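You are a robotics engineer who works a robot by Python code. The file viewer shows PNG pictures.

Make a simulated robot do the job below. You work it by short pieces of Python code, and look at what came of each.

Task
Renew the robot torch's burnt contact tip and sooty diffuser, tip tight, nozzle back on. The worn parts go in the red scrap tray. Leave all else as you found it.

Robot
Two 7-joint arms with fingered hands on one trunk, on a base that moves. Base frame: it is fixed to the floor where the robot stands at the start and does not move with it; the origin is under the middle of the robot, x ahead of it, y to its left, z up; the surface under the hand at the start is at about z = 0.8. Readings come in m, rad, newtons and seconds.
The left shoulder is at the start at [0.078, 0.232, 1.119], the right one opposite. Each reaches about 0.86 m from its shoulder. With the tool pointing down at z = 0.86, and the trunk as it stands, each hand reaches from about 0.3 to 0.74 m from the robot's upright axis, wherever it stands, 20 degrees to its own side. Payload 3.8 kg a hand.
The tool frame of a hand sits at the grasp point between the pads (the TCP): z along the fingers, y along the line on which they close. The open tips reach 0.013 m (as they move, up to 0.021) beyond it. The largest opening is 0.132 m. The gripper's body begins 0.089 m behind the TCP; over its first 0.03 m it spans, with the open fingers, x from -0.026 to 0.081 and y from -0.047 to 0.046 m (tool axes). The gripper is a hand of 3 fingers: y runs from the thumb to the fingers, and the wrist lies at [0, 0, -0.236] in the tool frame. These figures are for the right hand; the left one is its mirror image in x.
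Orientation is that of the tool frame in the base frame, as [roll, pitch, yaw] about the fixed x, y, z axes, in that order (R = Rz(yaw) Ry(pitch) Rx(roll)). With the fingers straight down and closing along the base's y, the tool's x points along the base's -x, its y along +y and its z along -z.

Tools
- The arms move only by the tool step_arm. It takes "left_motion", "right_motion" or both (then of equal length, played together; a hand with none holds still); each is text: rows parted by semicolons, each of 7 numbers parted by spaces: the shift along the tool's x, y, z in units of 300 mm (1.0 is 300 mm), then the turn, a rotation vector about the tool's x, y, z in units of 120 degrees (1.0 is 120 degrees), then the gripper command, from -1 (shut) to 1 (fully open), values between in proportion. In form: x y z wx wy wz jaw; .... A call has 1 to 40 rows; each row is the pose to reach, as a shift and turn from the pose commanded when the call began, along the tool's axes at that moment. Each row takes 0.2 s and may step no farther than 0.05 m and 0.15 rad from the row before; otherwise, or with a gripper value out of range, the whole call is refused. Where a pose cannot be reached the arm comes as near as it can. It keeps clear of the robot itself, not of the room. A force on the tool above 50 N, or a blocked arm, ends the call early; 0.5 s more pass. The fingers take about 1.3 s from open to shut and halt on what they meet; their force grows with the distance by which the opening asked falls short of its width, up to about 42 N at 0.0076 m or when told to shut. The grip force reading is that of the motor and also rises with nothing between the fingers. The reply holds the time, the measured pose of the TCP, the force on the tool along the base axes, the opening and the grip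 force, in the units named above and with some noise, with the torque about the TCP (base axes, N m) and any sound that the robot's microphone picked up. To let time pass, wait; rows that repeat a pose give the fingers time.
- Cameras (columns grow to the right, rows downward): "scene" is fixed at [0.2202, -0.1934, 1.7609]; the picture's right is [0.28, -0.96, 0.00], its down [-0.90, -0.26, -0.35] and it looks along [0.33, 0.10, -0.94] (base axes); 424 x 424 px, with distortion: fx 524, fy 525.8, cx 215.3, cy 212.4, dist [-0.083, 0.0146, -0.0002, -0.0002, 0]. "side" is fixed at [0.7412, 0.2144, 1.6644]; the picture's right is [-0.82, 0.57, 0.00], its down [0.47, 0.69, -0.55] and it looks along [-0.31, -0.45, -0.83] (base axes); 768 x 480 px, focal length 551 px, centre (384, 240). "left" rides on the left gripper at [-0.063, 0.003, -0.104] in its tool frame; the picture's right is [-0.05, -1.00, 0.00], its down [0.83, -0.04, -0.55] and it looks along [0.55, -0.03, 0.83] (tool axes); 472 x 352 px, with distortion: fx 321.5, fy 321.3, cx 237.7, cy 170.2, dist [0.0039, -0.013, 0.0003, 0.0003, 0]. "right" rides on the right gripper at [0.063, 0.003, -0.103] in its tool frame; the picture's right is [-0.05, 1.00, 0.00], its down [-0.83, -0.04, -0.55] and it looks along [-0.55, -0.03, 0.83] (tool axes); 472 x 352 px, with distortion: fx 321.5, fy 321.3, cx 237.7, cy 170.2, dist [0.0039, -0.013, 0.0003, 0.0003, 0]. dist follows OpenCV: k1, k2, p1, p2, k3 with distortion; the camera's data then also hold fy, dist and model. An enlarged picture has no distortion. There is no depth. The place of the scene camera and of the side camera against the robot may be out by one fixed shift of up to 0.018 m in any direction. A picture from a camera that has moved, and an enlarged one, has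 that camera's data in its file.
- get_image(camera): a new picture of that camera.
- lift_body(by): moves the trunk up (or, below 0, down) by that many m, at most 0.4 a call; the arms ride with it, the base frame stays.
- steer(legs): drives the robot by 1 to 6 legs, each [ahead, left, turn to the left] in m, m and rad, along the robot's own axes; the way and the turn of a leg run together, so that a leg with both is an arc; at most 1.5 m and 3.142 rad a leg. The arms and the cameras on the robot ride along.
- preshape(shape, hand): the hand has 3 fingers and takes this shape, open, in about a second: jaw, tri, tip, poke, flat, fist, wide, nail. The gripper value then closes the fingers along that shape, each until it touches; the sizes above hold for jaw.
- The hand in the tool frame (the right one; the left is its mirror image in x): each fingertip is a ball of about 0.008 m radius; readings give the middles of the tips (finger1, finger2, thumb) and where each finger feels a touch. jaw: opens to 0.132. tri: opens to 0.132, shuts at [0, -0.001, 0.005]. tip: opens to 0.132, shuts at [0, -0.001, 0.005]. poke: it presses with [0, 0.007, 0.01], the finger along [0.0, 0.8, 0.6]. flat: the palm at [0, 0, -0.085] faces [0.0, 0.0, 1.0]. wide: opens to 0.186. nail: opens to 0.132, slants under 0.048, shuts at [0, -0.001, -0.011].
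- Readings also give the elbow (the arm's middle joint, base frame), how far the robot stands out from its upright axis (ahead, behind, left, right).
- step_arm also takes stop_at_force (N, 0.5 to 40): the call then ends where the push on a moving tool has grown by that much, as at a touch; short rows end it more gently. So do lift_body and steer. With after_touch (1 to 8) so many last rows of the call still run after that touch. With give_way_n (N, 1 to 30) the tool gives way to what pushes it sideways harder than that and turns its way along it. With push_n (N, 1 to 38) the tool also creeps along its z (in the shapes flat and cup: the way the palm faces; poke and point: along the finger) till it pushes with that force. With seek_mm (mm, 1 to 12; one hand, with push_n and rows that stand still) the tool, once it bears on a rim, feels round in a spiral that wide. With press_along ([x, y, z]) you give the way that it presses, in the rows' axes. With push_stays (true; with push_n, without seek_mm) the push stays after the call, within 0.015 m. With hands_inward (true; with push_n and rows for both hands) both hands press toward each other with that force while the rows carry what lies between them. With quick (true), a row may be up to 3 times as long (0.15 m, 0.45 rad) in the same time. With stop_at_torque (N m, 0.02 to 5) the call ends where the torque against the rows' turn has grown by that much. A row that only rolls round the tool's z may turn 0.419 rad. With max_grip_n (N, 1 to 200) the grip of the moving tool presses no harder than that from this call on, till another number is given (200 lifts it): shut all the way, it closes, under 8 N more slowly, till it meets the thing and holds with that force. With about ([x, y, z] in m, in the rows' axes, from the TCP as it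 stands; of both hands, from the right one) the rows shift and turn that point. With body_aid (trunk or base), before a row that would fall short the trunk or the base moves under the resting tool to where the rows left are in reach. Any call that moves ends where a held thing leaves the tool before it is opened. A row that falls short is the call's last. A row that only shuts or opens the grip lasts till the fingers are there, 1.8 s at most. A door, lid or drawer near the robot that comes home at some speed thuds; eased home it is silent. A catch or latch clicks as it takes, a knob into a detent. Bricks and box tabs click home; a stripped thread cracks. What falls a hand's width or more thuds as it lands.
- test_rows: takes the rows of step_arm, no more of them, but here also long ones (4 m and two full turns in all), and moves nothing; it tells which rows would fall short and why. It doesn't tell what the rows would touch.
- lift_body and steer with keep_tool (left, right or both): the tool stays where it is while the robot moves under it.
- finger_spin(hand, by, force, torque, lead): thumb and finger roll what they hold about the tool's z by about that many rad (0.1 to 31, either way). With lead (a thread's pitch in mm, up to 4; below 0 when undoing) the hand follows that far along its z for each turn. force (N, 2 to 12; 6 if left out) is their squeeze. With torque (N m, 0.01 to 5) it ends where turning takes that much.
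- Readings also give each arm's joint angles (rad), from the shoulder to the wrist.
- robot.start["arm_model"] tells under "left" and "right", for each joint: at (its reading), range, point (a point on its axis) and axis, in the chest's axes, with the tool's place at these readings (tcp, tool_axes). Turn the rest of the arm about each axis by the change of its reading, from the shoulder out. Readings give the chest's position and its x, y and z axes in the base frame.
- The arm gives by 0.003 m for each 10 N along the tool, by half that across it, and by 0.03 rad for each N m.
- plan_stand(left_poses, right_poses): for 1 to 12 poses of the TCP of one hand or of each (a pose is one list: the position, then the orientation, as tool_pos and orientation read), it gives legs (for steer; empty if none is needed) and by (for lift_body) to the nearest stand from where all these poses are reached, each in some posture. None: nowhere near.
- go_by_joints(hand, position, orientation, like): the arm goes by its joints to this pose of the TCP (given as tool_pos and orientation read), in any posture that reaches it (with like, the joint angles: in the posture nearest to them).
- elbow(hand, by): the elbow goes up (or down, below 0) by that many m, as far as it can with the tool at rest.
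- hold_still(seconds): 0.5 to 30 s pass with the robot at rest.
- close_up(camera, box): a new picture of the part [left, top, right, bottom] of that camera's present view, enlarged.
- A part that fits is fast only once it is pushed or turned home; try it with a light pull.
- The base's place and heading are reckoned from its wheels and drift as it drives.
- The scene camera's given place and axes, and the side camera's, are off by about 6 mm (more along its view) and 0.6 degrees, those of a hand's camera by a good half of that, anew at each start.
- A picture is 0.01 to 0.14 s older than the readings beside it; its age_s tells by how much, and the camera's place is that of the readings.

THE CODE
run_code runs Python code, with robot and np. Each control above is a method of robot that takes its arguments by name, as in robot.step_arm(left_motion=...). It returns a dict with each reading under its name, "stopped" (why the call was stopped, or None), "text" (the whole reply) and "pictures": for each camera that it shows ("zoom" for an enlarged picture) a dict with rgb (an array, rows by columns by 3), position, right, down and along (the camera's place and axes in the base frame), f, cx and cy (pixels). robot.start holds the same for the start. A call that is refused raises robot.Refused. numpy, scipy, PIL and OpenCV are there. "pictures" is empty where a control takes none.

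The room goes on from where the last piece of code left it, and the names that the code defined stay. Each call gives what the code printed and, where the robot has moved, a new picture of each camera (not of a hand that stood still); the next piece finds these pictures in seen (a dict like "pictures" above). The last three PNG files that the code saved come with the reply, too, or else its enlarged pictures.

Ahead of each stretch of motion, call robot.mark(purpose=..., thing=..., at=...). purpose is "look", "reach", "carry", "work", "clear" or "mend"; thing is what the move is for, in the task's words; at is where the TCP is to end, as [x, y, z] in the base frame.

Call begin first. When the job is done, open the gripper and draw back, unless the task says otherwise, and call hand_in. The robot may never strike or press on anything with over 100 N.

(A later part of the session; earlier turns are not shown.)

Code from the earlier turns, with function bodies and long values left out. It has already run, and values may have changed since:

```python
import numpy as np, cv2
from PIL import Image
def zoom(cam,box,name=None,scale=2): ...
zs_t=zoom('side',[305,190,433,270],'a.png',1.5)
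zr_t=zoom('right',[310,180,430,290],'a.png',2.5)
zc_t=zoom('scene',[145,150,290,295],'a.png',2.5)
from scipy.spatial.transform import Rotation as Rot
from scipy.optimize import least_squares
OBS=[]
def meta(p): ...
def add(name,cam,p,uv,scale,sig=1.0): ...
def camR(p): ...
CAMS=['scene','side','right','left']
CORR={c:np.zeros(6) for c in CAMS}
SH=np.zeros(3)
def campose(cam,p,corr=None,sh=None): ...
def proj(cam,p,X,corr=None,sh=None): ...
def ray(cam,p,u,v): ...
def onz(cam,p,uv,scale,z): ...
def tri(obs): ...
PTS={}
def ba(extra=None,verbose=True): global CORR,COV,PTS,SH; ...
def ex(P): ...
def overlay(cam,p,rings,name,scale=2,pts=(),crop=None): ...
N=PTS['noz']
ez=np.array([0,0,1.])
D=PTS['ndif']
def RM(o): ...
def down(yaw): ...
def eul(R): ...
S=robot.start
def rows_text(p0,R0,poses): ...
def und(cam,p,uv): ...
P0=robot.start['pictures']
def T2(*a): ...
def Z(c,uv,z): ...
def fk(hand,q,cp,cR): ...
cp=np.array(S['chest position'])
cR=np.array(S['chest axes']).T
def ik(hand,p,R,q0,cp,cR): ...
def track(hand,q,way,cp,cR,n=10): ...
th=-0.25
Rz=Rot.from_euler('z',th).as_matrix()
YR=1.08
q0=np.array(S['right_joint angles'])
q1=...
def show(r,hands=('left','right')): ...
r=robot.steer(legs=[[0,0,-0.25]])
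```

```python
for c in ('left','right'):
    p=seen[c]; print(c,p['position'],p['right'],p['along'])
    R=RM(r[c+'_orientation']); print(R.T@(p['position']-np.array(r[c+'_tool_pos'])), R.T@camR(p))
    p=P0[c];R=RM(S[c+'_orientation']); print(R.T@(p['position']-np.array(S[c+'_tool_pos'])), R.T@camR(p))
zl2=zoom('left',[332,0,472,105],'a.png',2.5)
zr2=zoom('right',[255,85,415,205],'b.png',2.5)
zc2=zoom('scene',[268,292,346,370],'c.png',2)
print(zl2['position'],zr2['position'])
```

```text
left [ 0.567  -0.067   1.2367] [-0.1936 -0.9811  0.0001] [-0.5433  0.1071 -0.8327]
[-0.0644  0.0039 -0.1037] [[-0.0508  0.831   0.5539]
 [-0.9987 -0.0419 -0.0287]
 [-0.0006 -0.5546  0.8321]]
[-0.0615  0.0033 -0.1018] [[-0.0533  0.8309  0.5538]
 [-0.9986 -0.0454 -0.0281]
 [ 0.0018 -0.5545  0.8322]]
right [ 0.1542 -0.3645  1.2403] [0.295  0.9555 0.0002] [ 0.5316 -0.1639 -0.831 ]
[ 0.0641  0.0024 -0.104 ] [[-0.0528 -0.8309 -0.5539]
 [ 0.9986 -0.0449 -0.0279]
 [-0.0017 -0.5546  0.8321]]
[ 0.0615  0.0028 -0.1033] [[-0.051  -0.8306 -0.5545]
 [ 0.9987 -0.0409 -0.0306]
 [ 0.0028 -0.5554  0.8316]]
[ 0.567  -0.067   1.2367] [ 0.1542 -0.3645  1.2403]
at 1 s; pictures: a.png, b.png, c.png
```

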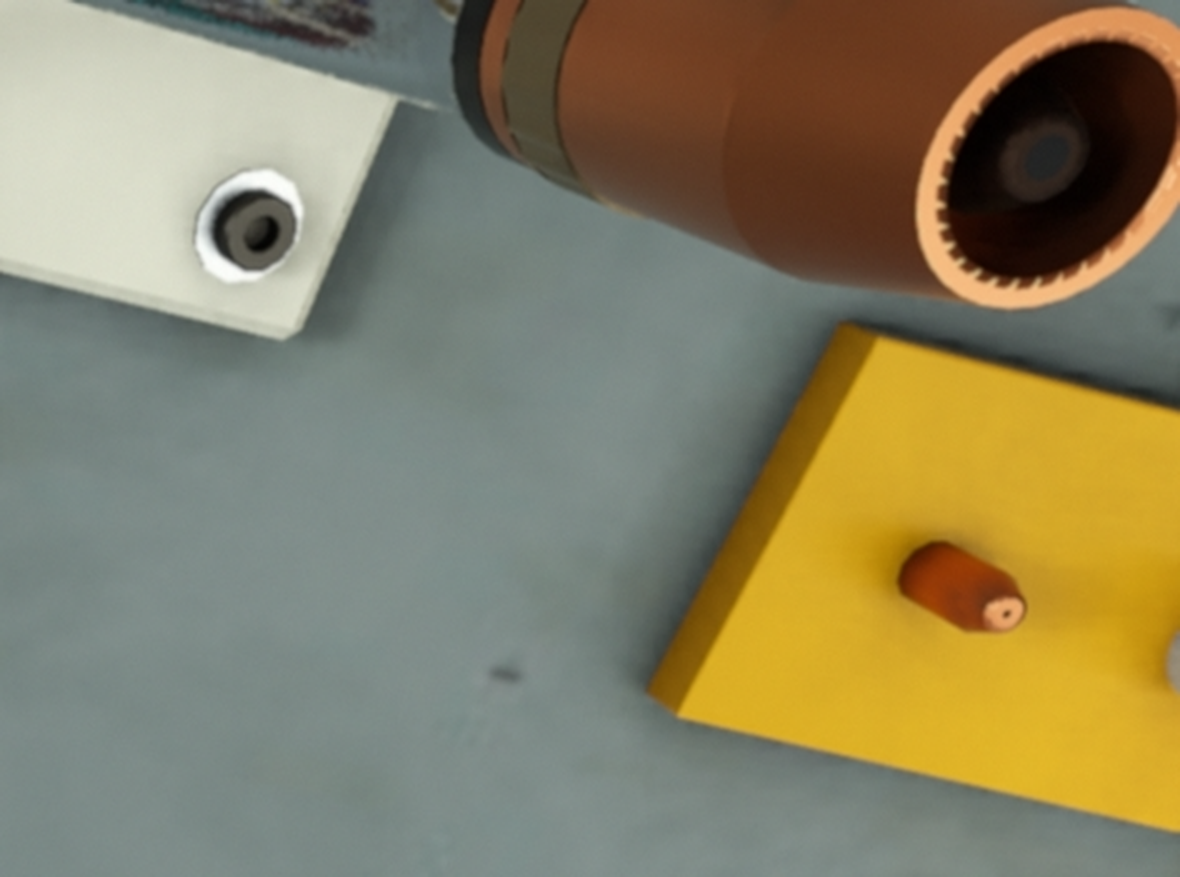

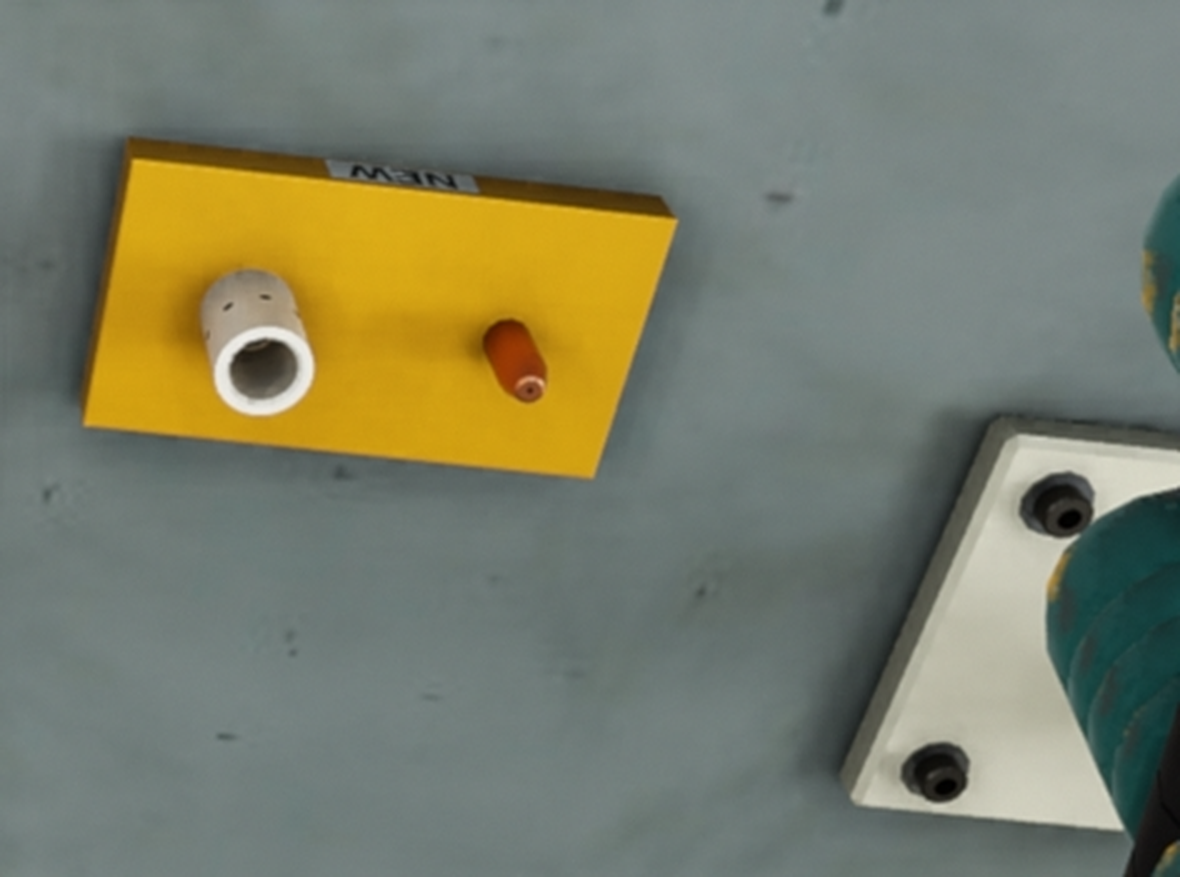

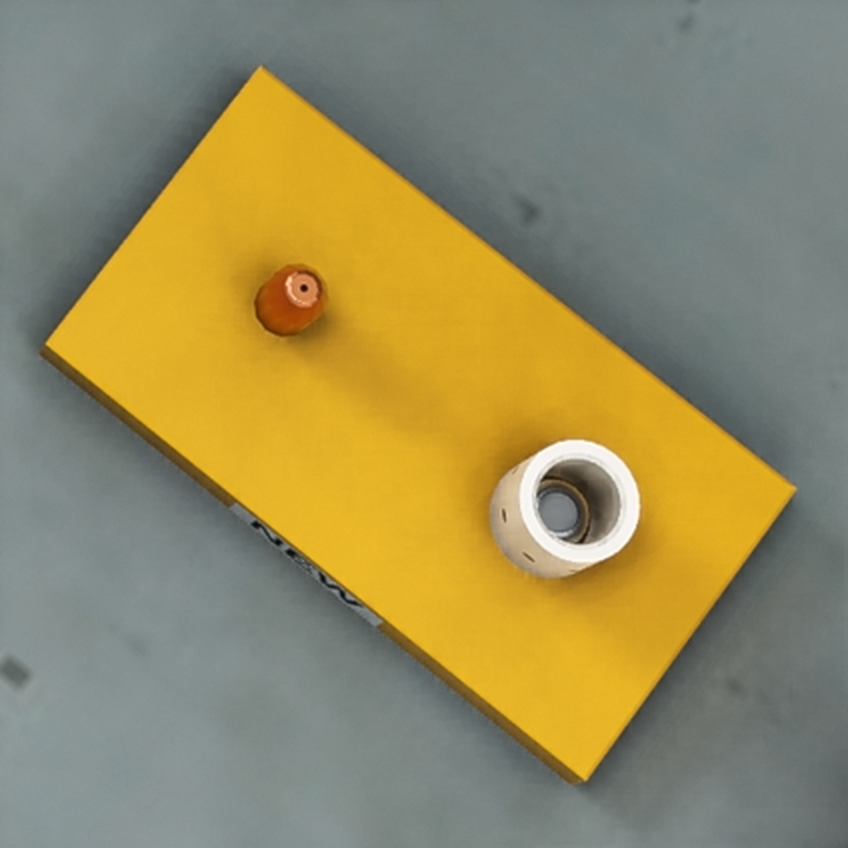

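```python
VIEW={}; DRIFT=np.zeros(3)
def vkey(cam,p): return (cam,)+tuple(np.round(p['position'],4))
PRE={vkey(c,P0[c]) for c in CAMS}
def campose(cam,p,corr=None,sh=None):
    corr=CORR if corr is None else corr; sh=SH if sh is None else sh
    if '_R' not in p: p['_R']=camR(p); p['_k']=vkey(cam,p)
    R=p['_R']; c=corr[cam]; k=p['_k']
    pos=p['position']+R@c[:3]+(sh if cam in('scene','side') else 0)
    R=R@Rot.from_rotvec(c[3:]).as_matrix()
    v=corr.get(k)
    if v is not None:
        pos=pos+v[:3]; R=Rot.from_rotvec(v[3:]).as_matrix()@R
    if k in PRE:
        d=corr.get('drift',np.zeros(3)); Q=Rot.from_rotvec([0,0,d[2]]).as_matrix()
        pos=Q@pos+[d[0],d[1],0]; R=Q@R
    return pos,R
def ba(extra=None,verbose=True,only=None):
    global CORR,SH,PTS
    names=sorted({o[0] for o in OBS if sum(q[0]==o[0] for q in OBS)>1})
    obs=[o for o in OBS if o[0] in names]
    views=sorted({vkey(o[1],o[2]) for o in obs if o[1] in('left','right')})
    keys=CAMS+views; nk=6*len(keys)
    x0=np.concatenate([CORR.get(c,np.zeros(6)) for c in keys]+[SH,CORR.get('drift',np.zeros(3))]+[PTS[n] if n in PTS else tri([o for o in obs if o[0]==n]) for n in names])
    def unpack(x):
        c={c:x[6*i:6*i+6] for i,c in enumerate(keys)}; c['drift']=x[nk+3:nk+6]
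        return c,x[nk:nk+3],{n:x[nk+6+3*i:nk+9+3*i] for i,n in enumerate(names)}
    def res(x):
        corr,sh,P=unpack(x); r=[]; cache={}
        for (n,cam,p,u,v,s) in obs:
            if '_k' not in p: campose(cam,p)
            if p['_k'] not in cache: cache[p['_k']]=campose(cam,p,corr,sh)
            pos,R=cache[p['_k']]; q=(P[n]-pos)@R
            r+=[(p['cx']+p['f']*q[0]/q[2]-u)/s,(p['cy']+p['f']*q[1]/q[2]-v)/s]
        for c in CAMS:
            k=1 if c in('scene','side') else 0.55
            r+=list(corr[c][:3]/(k*np.array([.003,.003,.006])))+list(corr[c][3:]/(k*0.007))
        for k in views: r+=list(corr[k][:3]/0.0008)+list(corr[k][3:]/0.0012)
        r+=list(sh/0.008)+list(corr['drift']/[0.0015,0.0015,0.004])
        if extra: r+=list(extra(P))
        return np.array(r)
    s=least_squares(res,x0,x_scale=1e-3)
    CORR,SH,PTS=unpack(s.x); sd=np.sqrt(np.diag(np.linalg.inv(s.jac.T@s.jac)))
    if verbose:
        print('cost',s.cost,'n',len(s.fun)-len(s.x))
        for c in keys+['drift']: print(c if isinstance(c,str) else c[0]+' view',CORR[c])
        print('shift',SH)
        for i,n in enumerate(names):
            if only is None or n in only: print(n,PTS[n],sd[nk+6+3*i:nk+9+3*i])
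        for i,o in enumerate(obs):
            if np.abs(s.fun[2*i:2*i+2]).max()>2: print('  big',o[0],o[1],s.fun[2*i:2*i+2])
for n,uv in dict(s1=(262,233),y4=(878,337),y3=(678,715),y3b=(648,691),ntip=(1006,613)).items(): add(n,'left',zl2,uv,2.5)
add('noz','left',zl2,(1059,157),2.5,2)
for n,uv in dict(s1=(1069,519),s2=(945,785),y1=(84,426),y2=(132,158),y3=(678,219),y3b=(661,197),y4=(595,478),ntip=(530,388),ndif=(264,370)).items(): add(n,'right',zr2,uv,2.5)
for n,uv in dict(y1=(797,488),y2=(586,781),y3=(46,344),ndif=(579,501)).items(): add(n,'scene',zc2,uv,2)
add('otip','left',zl2,(1046,158),2.5,1.5); add('otip','side',zs_t,(531,224),1.5); add('otip','right',zr_t,(591,690),2.5); add('otip','scene',zc_t,(821,394),2.5)
ba(ex,only=['noz','otip','ntip','ndif','y3b','y3','s1'])
```

```text
cost 13.894404965588802 n 94
scene [ 0.0023 -0.0007  0.0081 -0.0077  0.0097  0.0086]
side [ 0.0016 -0.0003 -0.0019  0.0001 -0.0079  0.0018]
right [-0.0001 -0.0006 -0.0055  0.0009 -0.0005 -0.0041]
left [-0.0002 -0.0009 -0.0001 -0.0002 -0.0011 -0.0004]
left view [ 0.0004 -0.0001 -0.0001 -0.0001 -0.0004  0.0003]
left view [-0.0002  0.0002 -0.0001  0.0003  0.0004 -0.0004]
right view [ 0.0002  0.0001 -0.0002  0.      0.     -0.0002]
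right view [-0.0004 -0.0001  0.0004 -0.0003  0.0001  0.0005]
drift [ 0.0002 -0.0011  0.0012]
shift [ 0.0047 -0.0063 -0.0077]
ndif [ 0.3749 -0.3551  0.8388] [0.0018 0.0018 0.0029]
noz [ 0.5112 -0.1915  1.0239] [0.0017 0.0016 0.0021]
ntip [ 0.3965 -0.3059  0.8347] [0.0018 0.0017 0.0029]
otip [ 0.5111 -0.1915  1.0219] [0.0017 0.0016 0.0021]
s1 [ 0.4691 -0.1997  0.82  ] [0.0019 0.0017 0.003 ]
y3 [ 0.38   -0.2695  0.813 ] [0.0018 0.0017 0.003 ]
y3b [ 0.3801 -0.2695  0.8013] [0.0018 0.0017 0.0031]
at 1 s; pictures: none, as the robot has not moved
```

```python
from scipy.spatial.transform import Slerp
def gval(w): return float(np.clip(2*w/0.132-1,-1,1))
CMD={'left':[np.array([0.5044,-0.0557,1.1335]),down(-0.2475),1.0],
     'right':[np.array([0.2156,-0.3822,1.1364]),down(-0.2475),1.0]}
def plan(hand,way,R1=None,g1=None,step=0.04,rad=0.04,gspan=(0,0.7),rspan=(0,0.85),nmin=2,slow=None):
    """smooth path through way points (corners rounded), eased at both ends"""
    p0,R0,g0=CMD[hand]; R1=R0 if R1 is None else R1; g1=g0 if g1 is None else g1
    W=[p0]+[np.array(w,float) for w in way]; pts=[W[0]]
    for i in range(1,len(W)-1):
        a,b,c=W[i-1],W[i],W[i+1]; la,lc=np.linalg.norm(a-b),np.linalg.norm(c-b)
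        rr=rad[i-1] if hasattr(rad,'__len__') else rad
        ra=min(rr,la*(0.5 if i>1 else 0.9)); rc=min(rr,lc*(0.5 if i<len(W)-2 else 0.9))
        A=b+(a-b)/la*ra; C=b+(c-b)/lc*rc
        for t in np.linspace(0,1,16): pts.append((1-t)**2*A+2*t*(1-t)*b+t*t*C)
    pts.append(W[-1]); pts=np.array(pts)
    s=np.concatenate([[0],np.cumsum(np.linalg.norm(np.diff(pts,axis=0),axis=1))]); L=s[-1]
    w=Rot.from_matrix(R1@R0.T).as_rotvec()
    sm=lambda x:(lambda u:u*u*(3-2*u))(np.clip(x,0,1))
    for n in range(nmin,41):
        t=(np.arange(n)+0.5)/n; v=np.minimum(1,np.minimum((np.arange(n)+0.6)/2.5,(n-np.arange(n)-0.4)/3.5))
        u=np.cumsum(v)/v.sum(); tt=(np.arange(n)+1)/n
        fr=sm((tt-rspan[0])/(rspan[1]-rspan[0]))
        if np.diff(np.r_[0,u]).max()*L<=step and np.diff(np.r_[0,fr]).max()*np.linalg.norm(w)<=0.145: break
    out=[]
    for ui,fi,ti in zip(u,fr,tt):
        p=np.array([np.interp(ui*L,s,pts[:,k]) for k in range(3)]) if L>0 else p0
        gi=g0+(g1-g0)*np.clip((ti-gspan[0])/(gspan[1]-gspan[0]),0,1)
        out.append((p,Rot.from_rotvec(w*fi).as_matrix()@R0,float(gi)))
    return out
LOG=[]
def run(hand,poses,quiet=False,**kw):
    p0,R0,_=CMD[hand]
    r=robot.step_arm(**{hand+'_motion':rows_text(p0,R0,poses)},**kw)
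    if r['stopped'] is None and not any(k in kw for k in('push_n','give_way_n')):
        CMD[hand]=[np.array(poses[-1][0]),poses[-1][1],poses[-1][2]]
    else:
        CMD[hand]=[np.array(r[hand+'_tool_pos']),poses[-1][1],poses[-1][2]]; print('** commanded pose taken from the reading')
    LOG.append(r)
    if not quiet: brief(r,hand)
    return r
def brief(r,hand):
    other='left' if hand=='right' else 'right'
    skip=(other+'_','trunk travel','robot x','stands out','chest ',hand+'_elbow',hand+'_shape')
    print('\n'.join(l for l in r['text'].split('\n') if not l.startswith(skip)))
    print('cmd',CMD[hand][0])
def test(hand,poses):
    p0,R0,_=CMD[hand]; print(robot.test_rows(**{hand+'_motion':rows_text(p0,R0,poses)})['text'])
N=PTS['noz'].copy(); RL=down(-0.2475)
G=np.array([N[0],N[1],0.985])-0.0014*RL[:,1]
ps=plan('left',[[G[0],G[1],1.085],G],g1=gval(0.056),rad=0.04,gspan=(0,0.55),step=0.035)
for p,_,g in ps: print(p,round(g,2))
test('left',ps)
```

```text
[ 0.5047 -0.0631  1.1309] 0.79
[ 0.5057 -0.0827  1.124 ] 0.58
[ 0.5071 -0.1133  1.1131] 0.37
[ 0.5086 -0.144   1.1023] 0.16
[ 0.5099 -0.1734  1.0887] -0.05
[ 0.5108 -0.1908  1.062 ] -0.15
[ 0.5109 -0.1929  1.0296] -0.15
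[ 0.5109 -0.1929  1.0055] -0.15
[ 0.5109 -0.1929  0.9906] -0.15
[ 0.5109 -0.1929  0.985 ] -0.15
every row is in reach
left fingertips at the last pose, as now bent (base frame): [[0.541, -0.123, 0.98], [0.518, -0.118, 0.98], [0.493, -0.265, 0.981]]
at 1 s; pictures: scene, side
```

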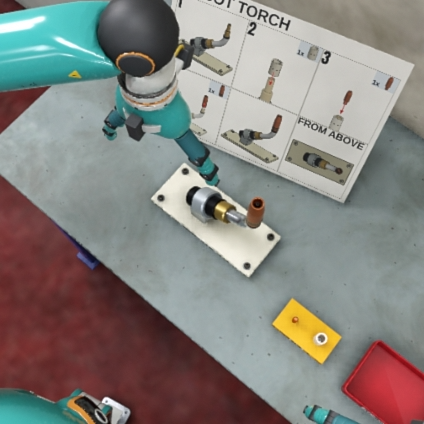

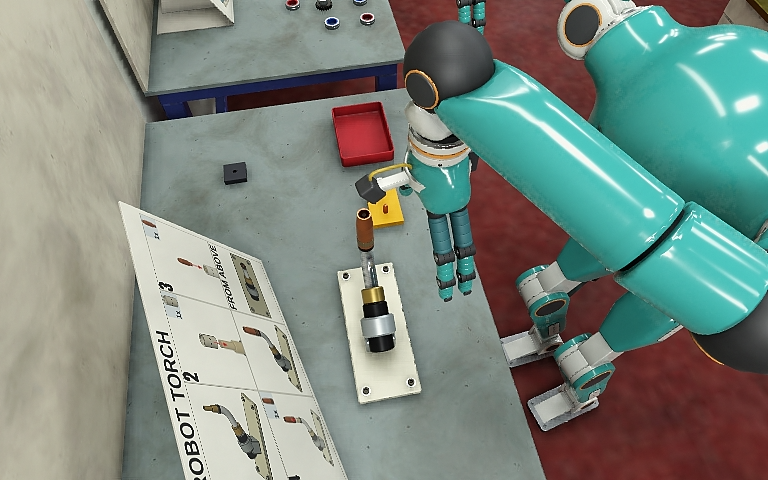

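```python
robot.mark(purpose='reach',thing='nozzle',at=[float(a) for a in G])
r=run('left',ps)
zl3=zoom('left',[100,20,380,345],'a.png',2.5)
print(zl3['position'])
```

```text
time_s: 3.9
left_tool_pos: [0.5104, -0.1934, 0.9837]
left_orientation: [-3.141, 0.003, 2.896]
left_force: [0.3, -0.3, -0.4]
left_torque: [0.0, 0.01, 0.0]
left_grip_width: 0.0551
left_finger_force: 0.0
left_fingertips: [[-0.012, 0.0364, 0.0042], [0.0121, 0.0355, 0.005], [0.0002, -0.0373, 0.004]]
left_joint angles: [2.272, 0.466, -1.475, 1.107, -1.239, 1.581, -0.45]
left joints allow a turn about the tool's z of: [2.443, -3.84]
cmd [ 0.5109 -0.1929  0.985 ]
[ 0.5719 -0.2055  1.0864]
at 4 s; pictures: scene, left, side, a.png
```

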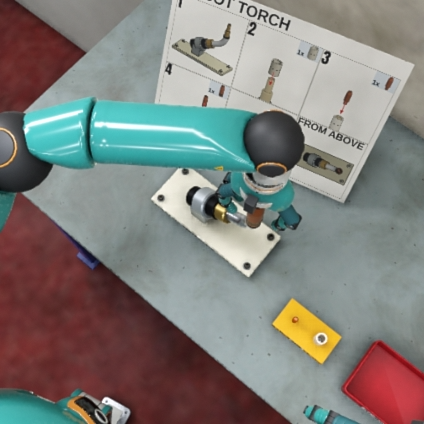

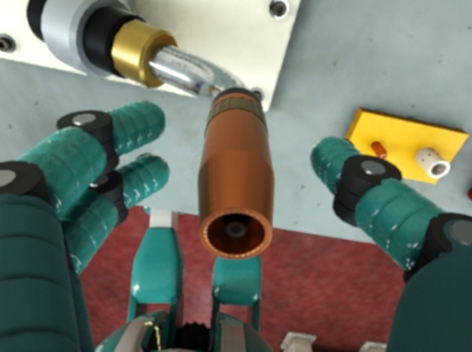

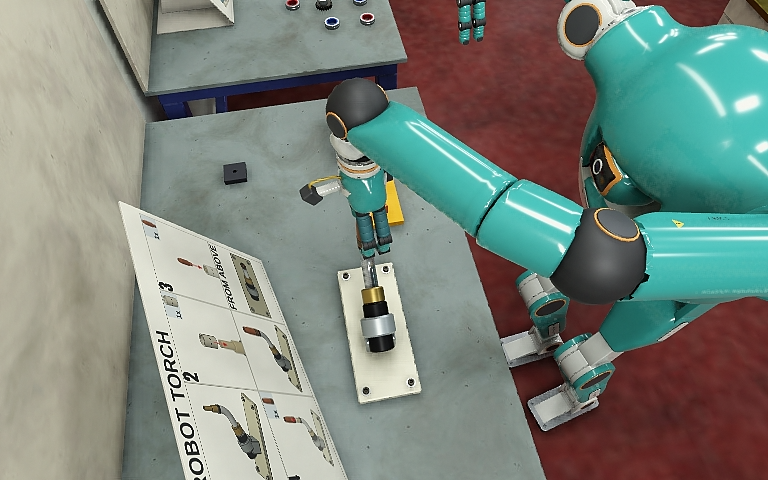

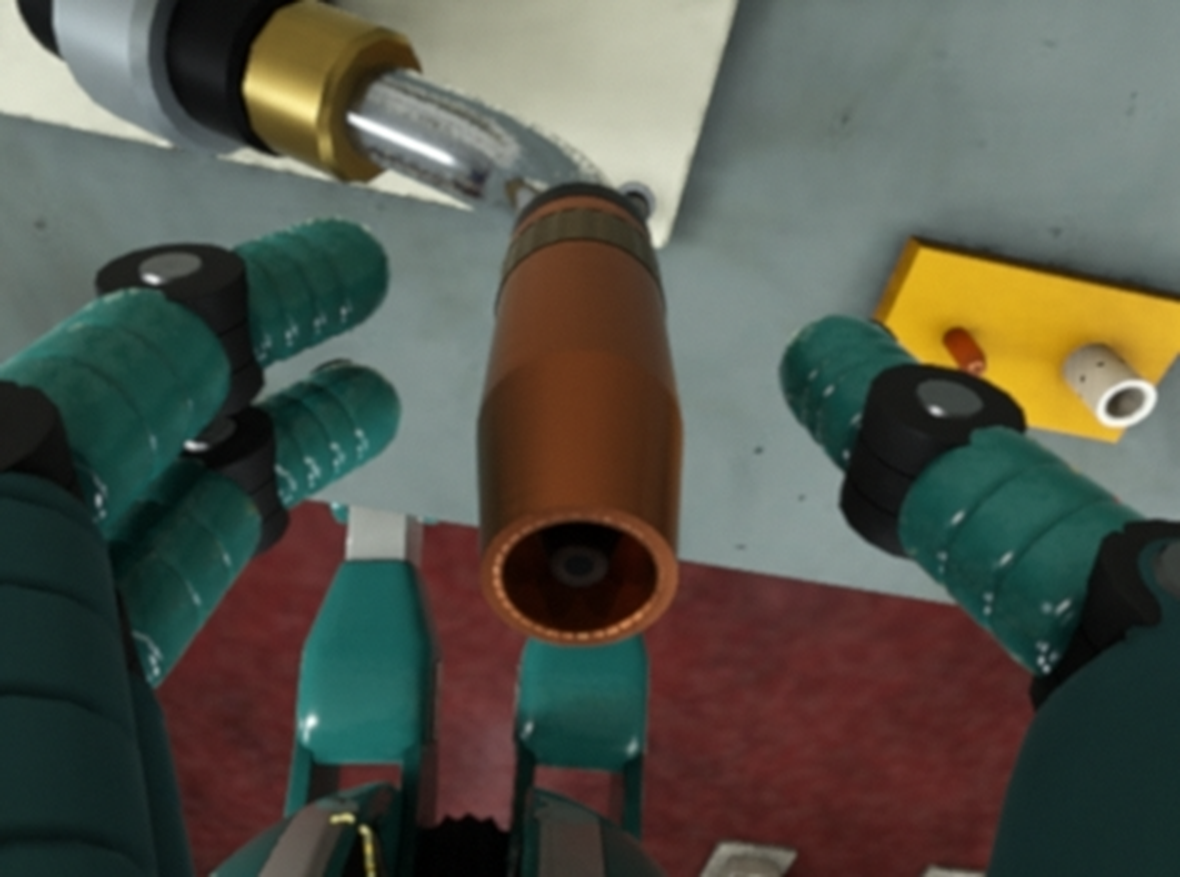

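```python
def sph_overlay(cam,p,balls,rings,name,scale=2.5,crop=None):
    pos,R=campose(cam,p); im=cv2.resize(p['rgb'],None,fx=scale,fy=scale,interpolation=cv2.INTER_CUBIC).copy(); t=np.linspace(0,2*np.pi,72)
    cur=[]
    for c,rr in balls:
        d=c-pos; L=np.linalg.norm(d); d/=L; a=np.cross(d,[0,0,1.]); a/=np.linalg.norm(a); b=np.cross(d,a)
        cur.append((c+rr/np.sqrt(1-(rr/L)**2)*(np.outer(np.cos(t),a)+np.outer(np.sin(t),b)),(255,255,0)))
    for c,rr in rings: cur.append((np.asarray(c)+np.stack([rr*np.cos(t),rr*np.sin(t),0*t],1),(0,255,0)))
    for X,col in cur:
        uv=(proj(cam,p,X)+0.5)*scale-0.5; cv2.polylines(im,[np.round(uv*16).astype(np.int32)],True,col,1,cv2.LINE_AA,4)
    if crop: im=im[crop[1]:crop[3],crop[0]:crop[2]]
    Image.fromarray(im).save(name)
MOUNT={'left':np.array([-0.063,0.003,-0.1035]),'right':np.array([0.063,0.003,-0.1033])}
MR={'left':np.array([[-0.052,0.831,0.5539],[-0.9986,-0.0436,-0.0284],[0.0006,-0.5546,0.8321]]),'right':np.array([[-0.052,-0.831,-0.5539],[0.9986,-0.0436,-0.0284],[-0.0006,-0.5546,0.8321]])}
def toolpose(cam,p):
    R=camR(p)@np.linalg.inv(MR[cam]); U,_,Vt=np.linalg.svd(R); R=U@Vt
    pos=p['position']-R@MOUNT[cam]; v=CORR.get(vkey(cam,p))
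    if v is not None: pos=pos+v[:3]
    return pos,R
def tips(cam,p,r):
    pos,R=toolpose(cam,p); return [(pos+R@np.array(t),0.008) for t in r[cam+'_fingertips']]
add('noz','left',zl3,(580,576),2.5); add('otip','left',zl3,(579,564),2.5); add('y4','left',zl3,(921,246),2.5); add('ndif','left',zl3,(1126,402),2.5)
ba(ex,only=['noz','otip','ntip','ndif','y3b'])
N=PTS['noz'].copy()
print(toolpose('left',zl3))
sph_overlay('left',zl3,tips('left',zl3,r),[(N,0.01),(N-ez*0.023,0.013),(N-ez*0.0725,0.013)],'a.png')
```

```text
cost 15.149864124182894 n 102
scene [ 0.0025 -0.0005  0.008  -0.0075  0.0099  0.0085]
side [ 0.0016 -0.0002 -0.0028 -0.0006 -0.0086  0.0021]
right [-0.0007 -0.0007 -0.0053  0.0012 -0.0012 -0.0043]
left [-0.0007 -0.0009 -0.0004  0.0005 -0.0009 -0.0002]
left view [ 0.0006 -0.0001 -0.0001 -0.     -0.0006  0.0004]
left view [-0.0001  0.     -0.0001  0.0004 -0.     -0.0002]
left view [-0.0002  0.0003  0.0001 -0.0001  0.0005 -0.0002]
right view [ 0.0002 -0.     -0.0001 -0.0001 -0.     -0.0002]
right view [-0.0005 -0.0002  0.0003 -0.0003  0.0002  0.0005]
drift [ 0.0003 -0.0012  0.0014]
shift [ 0.0045 -0.0065 -0.0073]
ndif [ 0.3753 -0.356   0.8374] [0.0017 0.0015 0.0025]
noz [ 0.5116 -0.1921  1.0232] [0.0016 0.0014 0.0019]
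ntip [ 0.3968 -0.3067  0.8335] [0.0017 0.0015 0.0025]
otip [ 0.5115 -0.192   1.0213] [0.0016 0.0014 0.0019]
y3b [ 0.3804 -0.2703  0.7999] [0.0017 0.0015 0.0026]
(array([ 0.51  , -0.1928,  0.9829]), array([[-0.9697,  0.2443,  0.0012],
       [ 0.2443,  0.9697, -0.0014],
       [-0.0015, -0.0011, -1.    ]]))
at 4 s; pictures: a.png
```

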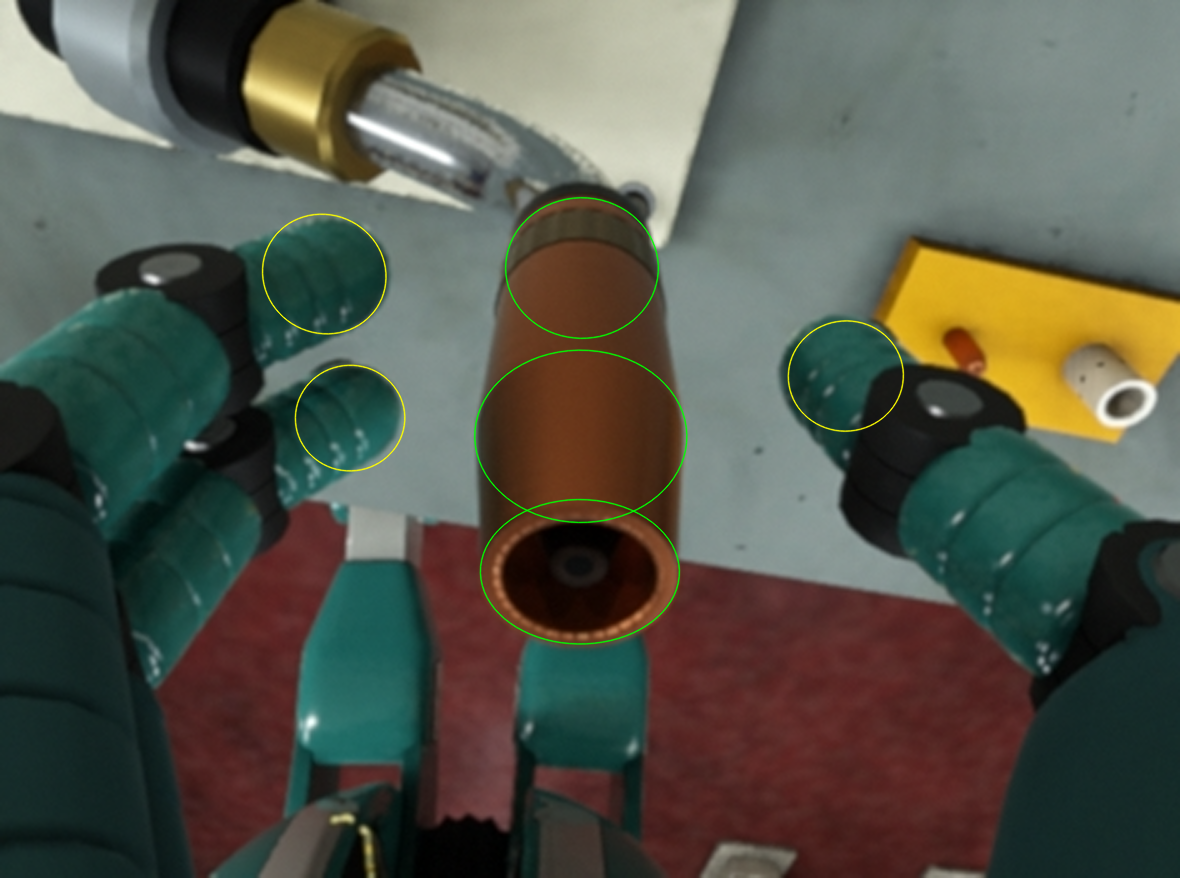

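```python
G=CMD['left'][0].copy()
r=run('left',[(G,RL,-1)],max_grip_n=35)
robot.mark(purpose='work',thing='nozzle',at=[float(G[0]),float(G[1]),float(G[2]+0.03)])
r=run('left',[(G+ez*0.004*(i+1),RL,-1) for i in range(7)],stop_at_force=24)
```

```text
time_s: 6.2
left_tool_pos: [0.5095, -0.1935, 0.9835]
left_orientation: [3.141, 0.001, 2.894]
left_force: [-1.9, -1.7, -0.2]
left_mean force: [-0.27, -0.12, 0.03]
left_torque: [0.06, -0.01, -0.03]
left_grip_width: 0.0186
left_finger_force: 34.8
left_fingertips: [[-0.0117, 0.0155, 0.0047], [0.0115, 0.0135, 0.0033], [-0.0001, -0.0156, 0.0029]]
left_touch: [[-0.0082, 0.0111, 0.0054], [0.0082, 0.0106, 0.0036], [-0.001, -0.0117, 0.0027]]
left_joint angles: [2.271, 0.464, -1.477, 1.108, -1.241, 1.581, -0.45]
left joints allow a turn about the tool's z of: [2.443, -3.84]
cmd [ 0.5109 -0.1929  0.985 ]
time_s: 8.1
left_tool_pos: [0.5119, -0.1898, 1.0163]
left_orientation: [-3.141, 0.001, 2.896]
left_force: [-0.5, -0.7, -1.6]
left_torque: [-0.03, 0.01, 0.02]
left_grip_width: 0.0182
left_finger_force: 34.8
left_fingertips: [[-0.0117, 0.0155, 0.0047], [0.0115, 0.0135, 0.0033], [-0.0001, -0.0156, 0.0029]]
left_touch: [[-0.0086, 0.0118, 0.0053], [0.0087, 0.011, 0.0041], [-0.0004, -0.0102, 0.0026]]
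left_joint angles: [2.316, 0.466, -1.452, 1.059, -1.216, 1.641, -0.473]
left joints allow a turn about the tool's z of: [2.443, -3.84]
heard: pop
cmd [ 0.5109 -0.1929  1.013 ]
at 8 s; pictures: scene, left, side
```

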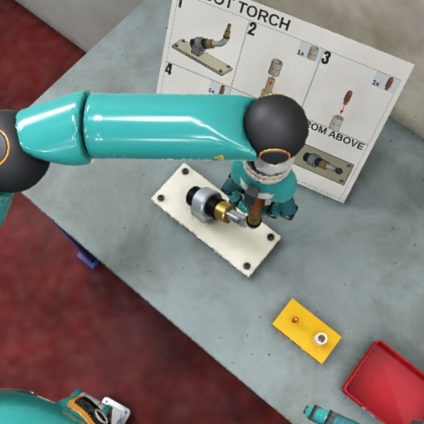

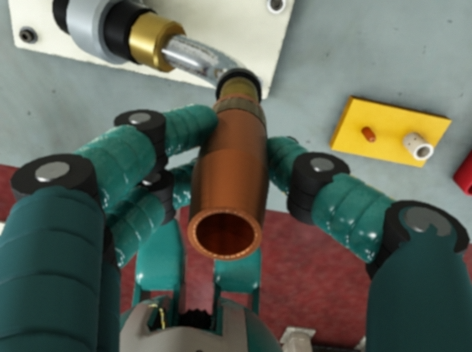

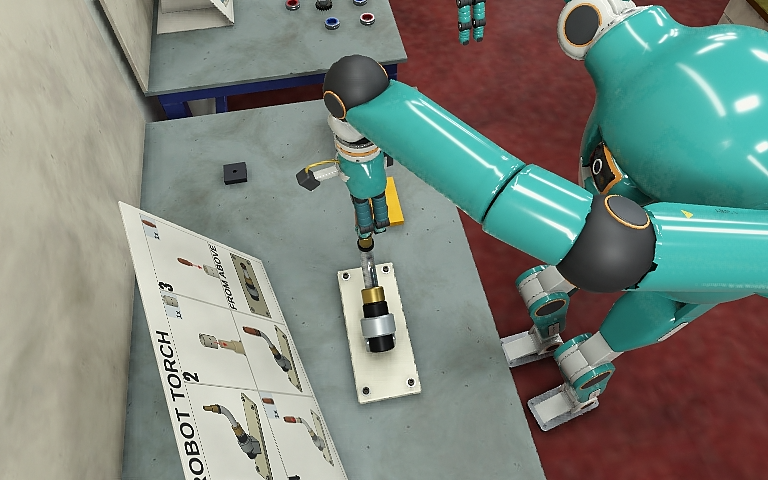

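```python
zl4=zoom('left',[150,50,330,280],'a.png',2.5)
print(toolpose('left',zl4))
for rr in LOG[-3:]:
    print(fk('left',rr['left_joint angles'],np.array(rr['chest position']),np.array(rr['chest axes']).T)[0],rr['left_tool_pos'],rr['chest position'])
PARK=np.array([0.46,0.0,1.09])
ps=plan('left',[[G[0],G[1],1.10],PARK],rad=0.03,step=0.035)
for p,_,g in ps: print(p,round(g,2))
```

```text
(array([ 0.5113, -0.1911,  1.0169]), array([[-0.9699,  0.2435, -0.0009],
       [ 0.2435,  0.9699, -0.0019],
       [ 0.0004, -0.002 , -1.    ]]))
[ 0.511  -0.193   0.9846] [0.5104, -0.1934, 0.9837] [0.033, -0.0083, 1.101]
[ 0.5109 -0.1933  0.9829] [0.5095, -0.1935, 0.9835] [0.0332, -0.0087, 1.101]
[ 0.512  -0.1915  1.017 ] [0.5119, -0.1898, 1.0163] [0.0333, -0.0086, 1.101]
[ 0.5109 -0.1929  1.021 ] -1.0
[ 0.5109 -0.1929  1.0423] -1.0
[ 0.5108 -0.1926  1.0756] -1.0
[ 0.5055 -0.1727  1.0981] -1.0
[ 0.4971 -0.1406  1.0973] -1.0
[ 0.4886 -0.1084  1.0956] -1.0
[ 0.4801 -0.0763  1.094 ] -1.0
[ 0.4716 -0.0441  1.0923] -1.0
[ 0.4653 -0.0202  1.091 ] -1.0
[ 0.4615 -0.0055  1.0903] -1.0
[0.46 0.   1.09] -1.0
at 8 s; pictures: a.png
```

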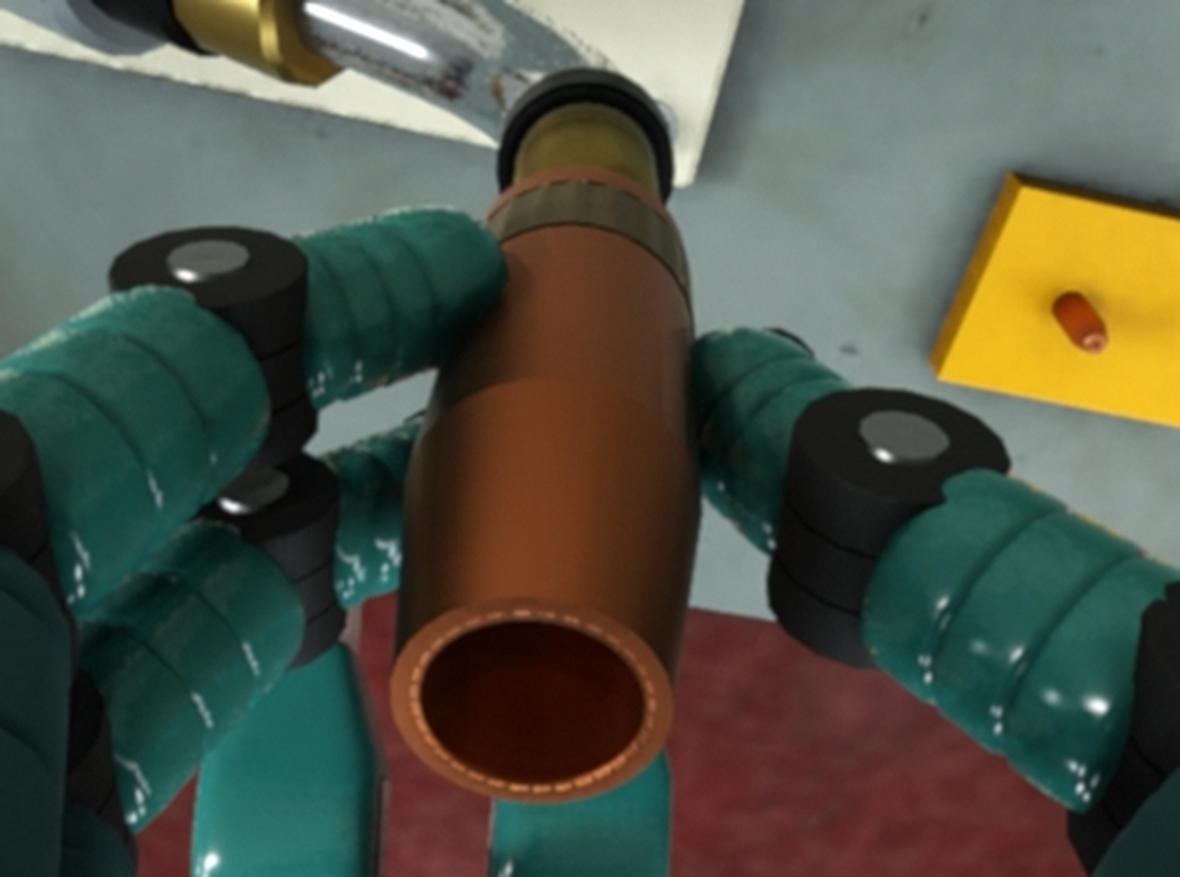

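```python
robot.mark(purpose='carry',thing='nozzle',at=[float(a) for a in PARK])
r=run('left',ps,max_grip_n=22)
print(fk('left',r['left_joint angles'],np.array(r['chest position']),np.array(r['chest axes']).T)[0])
zl5=zoom('left',[150,50,330,280],'a.png',2)
zs5=zoom('side',[305,190,433,270],'b.png',1.5)
zc5=zoom('scene',[218,180,290,252],'c.png',2)
print(toolpose('left',zl5))
```

```text
time_s: 10.6
left_tool_pos: [0.4593, 0.002, 1.0904]
left_orientation: [-3.141, 0.003, 2.896]
left_force: [0.8, 1.1, -0.9]
left_torque: [0.03, 0.03, 0.03]
left_grip_width: 0.0174
left_finger_force: 21.7
left_fingertips: [[-0.0117, 0.0155, 0.0047], [0.0117, 0.0141, 0.0053], [0.0006, -0.0179, 0.0035]]
left_touch: [[-0.0079, 0.0119, 0.0048], [0.0067, 0.0109, 0.0048], [-0.0011, -0.0107, 0.0027]]
left_joint angles: [2.393, 1.103, -1.374, 1.773, -1.059, 1.721, -0.333]
left joints allow a turn about the tool's z of: [2.793, -3.665]
cmd [0.46 0.   1.09]
[0.4596 0.001  1.0904]
(array([0.4604, 0.0006, 1.0893]), array([[-0.9699,  0.2433,  0.0001],
       [ 0.2433,  0.9699, -0.0038],
       [-0.001 , -0.0037, -1.    ]]))
at 11 s; pictures: scene, left, side, a.png, b.png, c.png
```

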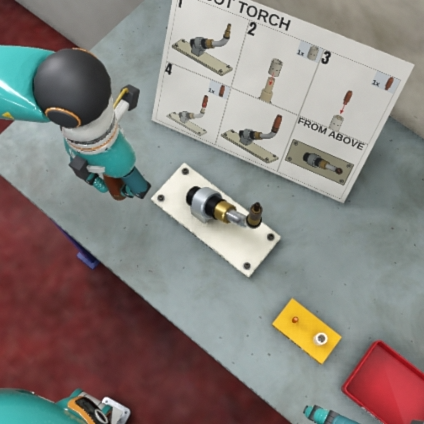

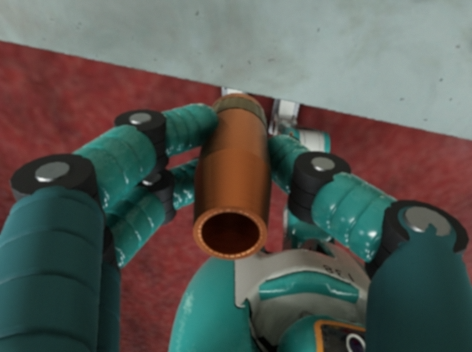

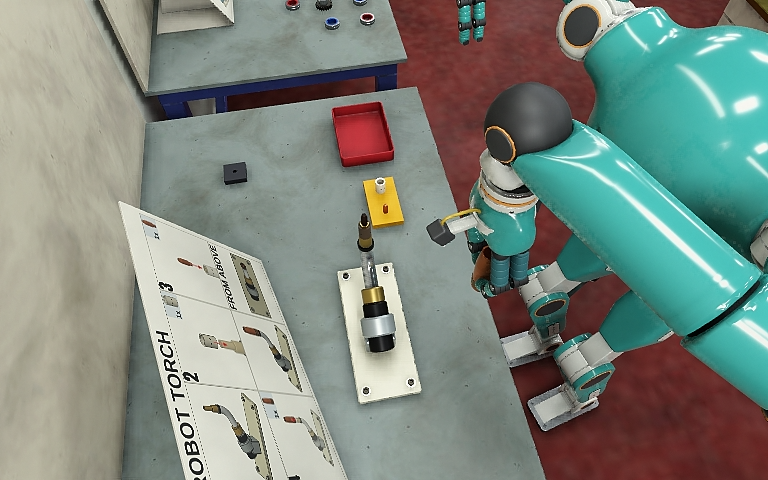

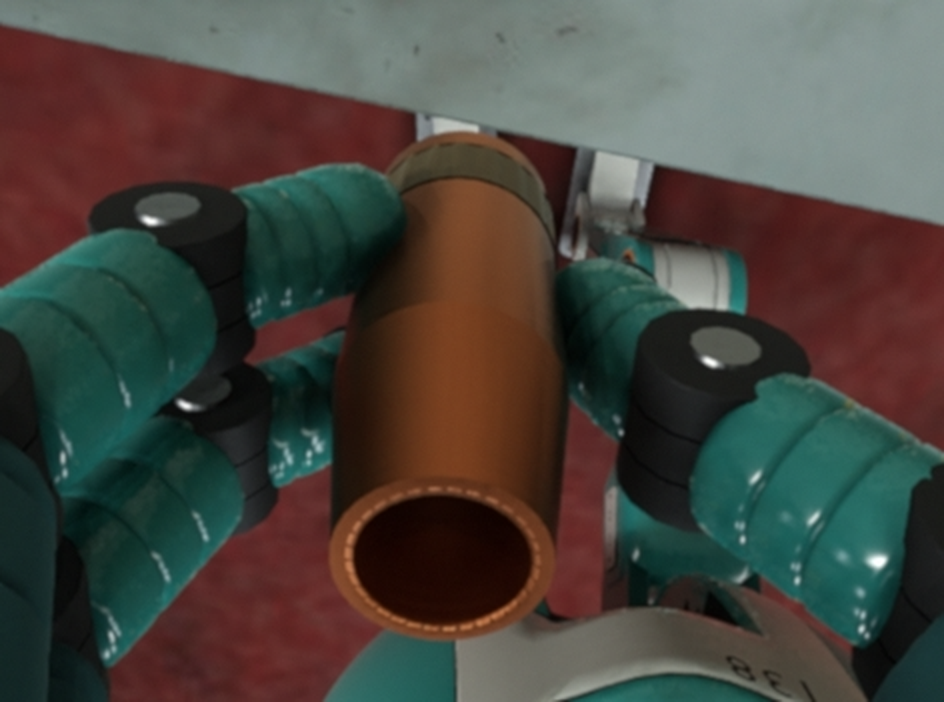

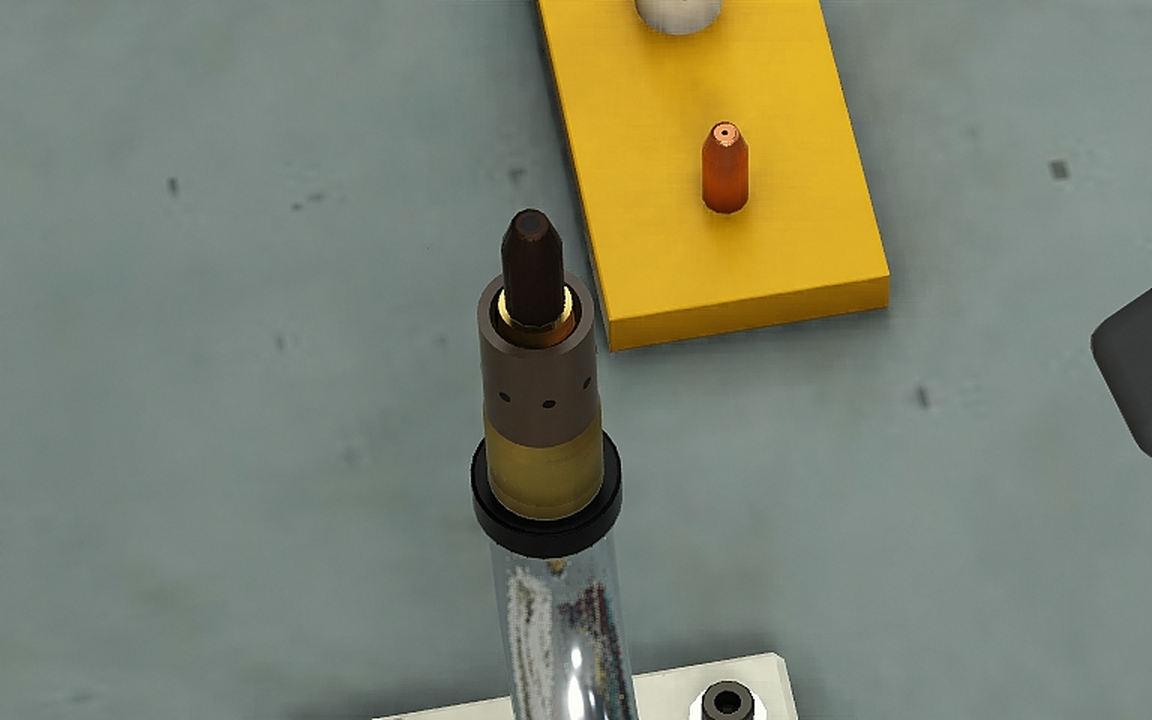

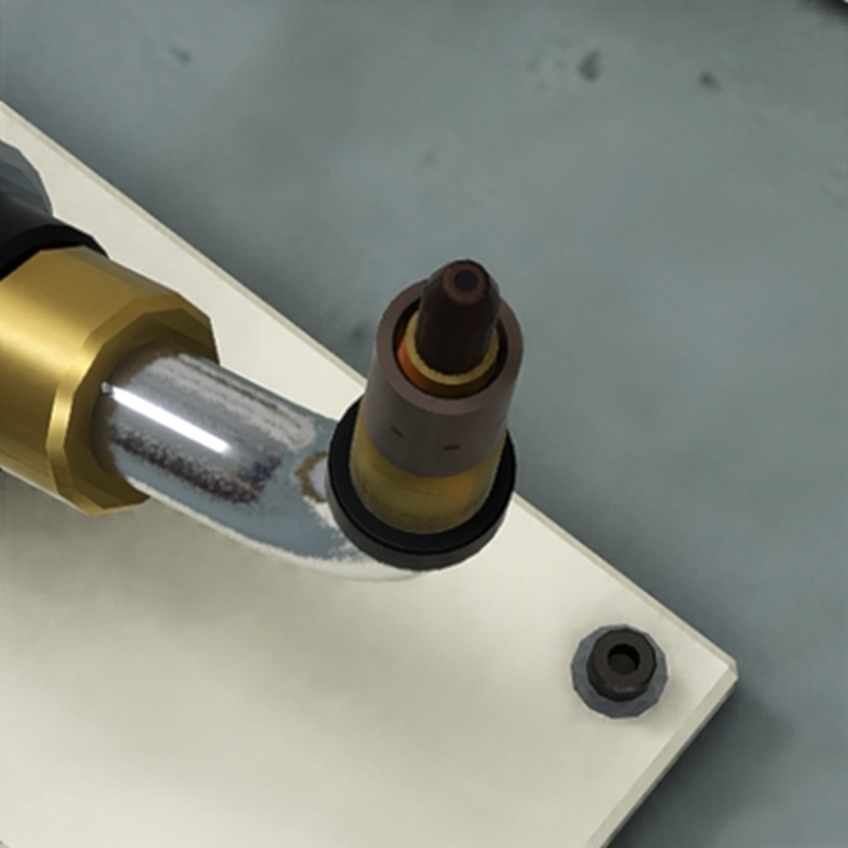

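```python
OT=PTS['otip'].copy(); RR=down(YR)
tgt=np.array([OT[0],OT[1],1.095])
q1,e,el=ik('right',tgt,RR,np.array([2.35,0.8,-1.4,1.25,-1.17,1.78,1.24]),Rz@cp,Rz@cR); print(q1,e)
robot.mark(purpose='reach',thing='burnt contact tip',at=[float(OT[0]),float(OT[1]),1.015])
r=robot.preshape(shape='tip',hand='right'); brief(r,'right')
r=robot.go_by_joints(hand='right',position=[float(a) for a in tgt],orientation=[float(a) for a in eul(RR)],like=[float(a) for a in q1])
CMD['right']=[tgt.copy(),RR,1.0]; LOG.append(r); brief(r,'right')
```

```text
[ 2.3638  0.7873 -1.3994  1.2332 -1.1742  1.7843  1.2426] 1.587124690047557e-07
time_s: 11.5
right_tool_pos: [0.2165, -0.3827, 1.1367]
right_orientation: [-3.14, 0.002, 2.894]
right_force: [0.4, 0.1, 1.0]
right_torque: [0.0, -0.02, 0.03]
right_grip_width: 0.1319
right_finger_force: 0.1
right_fingertips: [[0.0123, 0.0735, 0.005], [-0.0119, 0.0744, 0.0052], [0.0003, -0.0746, 0.004]]
right_joint angles: [0.908, 2.349, 0.068, 2.049, -0.66, 1.703, 2.215]
cmd [ 0.2156 -0.3822  1.1364]
time_s: 15.1
right_tool_pos: [0.5122, -0.1934, 1.0949]
right_orientation: [3.136, -0.002, -2.063]
right_force: [-0.9, -0.6, 0.2]
right_torque: [-0.02, -0.03, 0.01]
right_grip_width: 0.1319
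right_finger_force: 0.0
right_fingertips: [[0.0123, 0.0735, 0.005], [-0.0119, 0.0744, 0.0052], [0.0003, -0.0746, 0.004]]
right_joint angles: [2.335, 0.784, -1.36, 1.232, -1.201, 1.805, 1.25]
cmd [ 0.5115 -0.192   1.095 ]
at 15 s; pictures: scene, right, side
```

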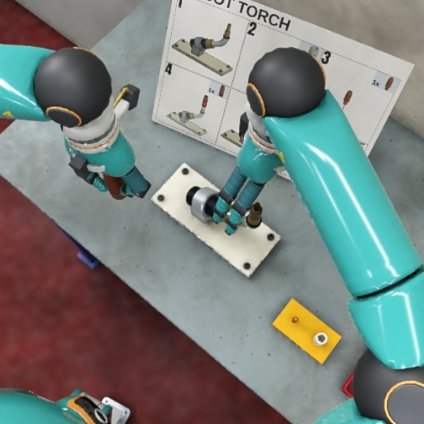

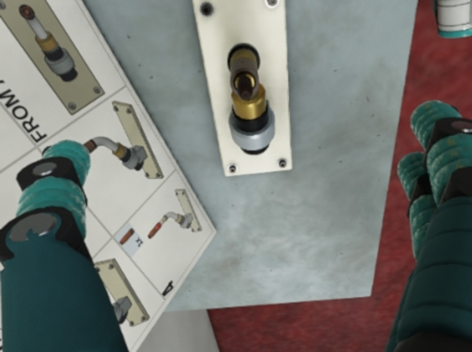

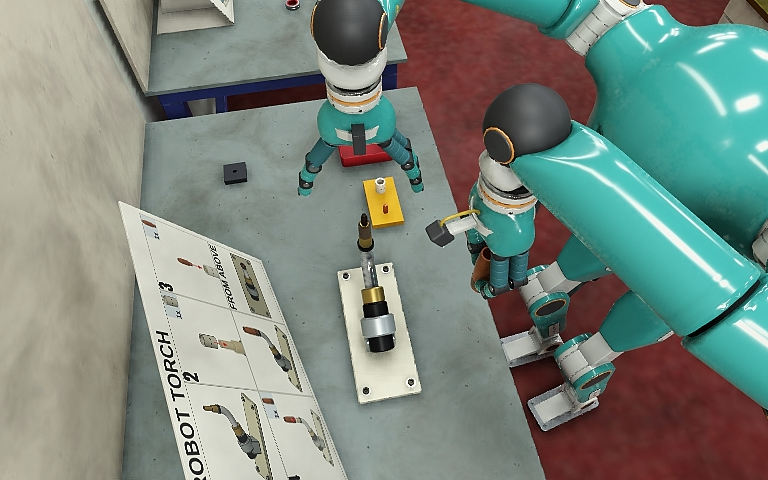

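```python
zr6=zoom('right',[190,0,310,180],'a.png',2.5)
zr6b=zoom('right',[205,45,285,105],'b.png',2)
print(toolpose('right',zr6))
print(fk('right',r['right_joint angles'],np.array(r['chest position']),np.array(r['chest axes']).T)[0])
for n in('otip','s1','s2','s3','s4'): print(n,(proj('right',zr6,PTS[n])+.5)*2.5-.5)
print((proj('right',zr6b,PTS['otip'])+.5)*2-.5)
```

```text
(array([ 0.5113, -0.1912,  1.0963]), array([[-0.4697, -0.8828, -0.0031],
       [-0.8828,  0.4697,  0.0021],
       [-0.0004,  0.0037, -1.    ]]))
[ 0.5126 -0.1931  1.0933]
otip [534.6349 447.4382]
s1 [677.6573  -4.3065]
s2 [354.1704  41.2201]
s3 [488.2712 823.5439]
s4 [732.0326 797.0788]
[396.2237 545.7517]
at 15 s; pictures: a.png, b.png
```

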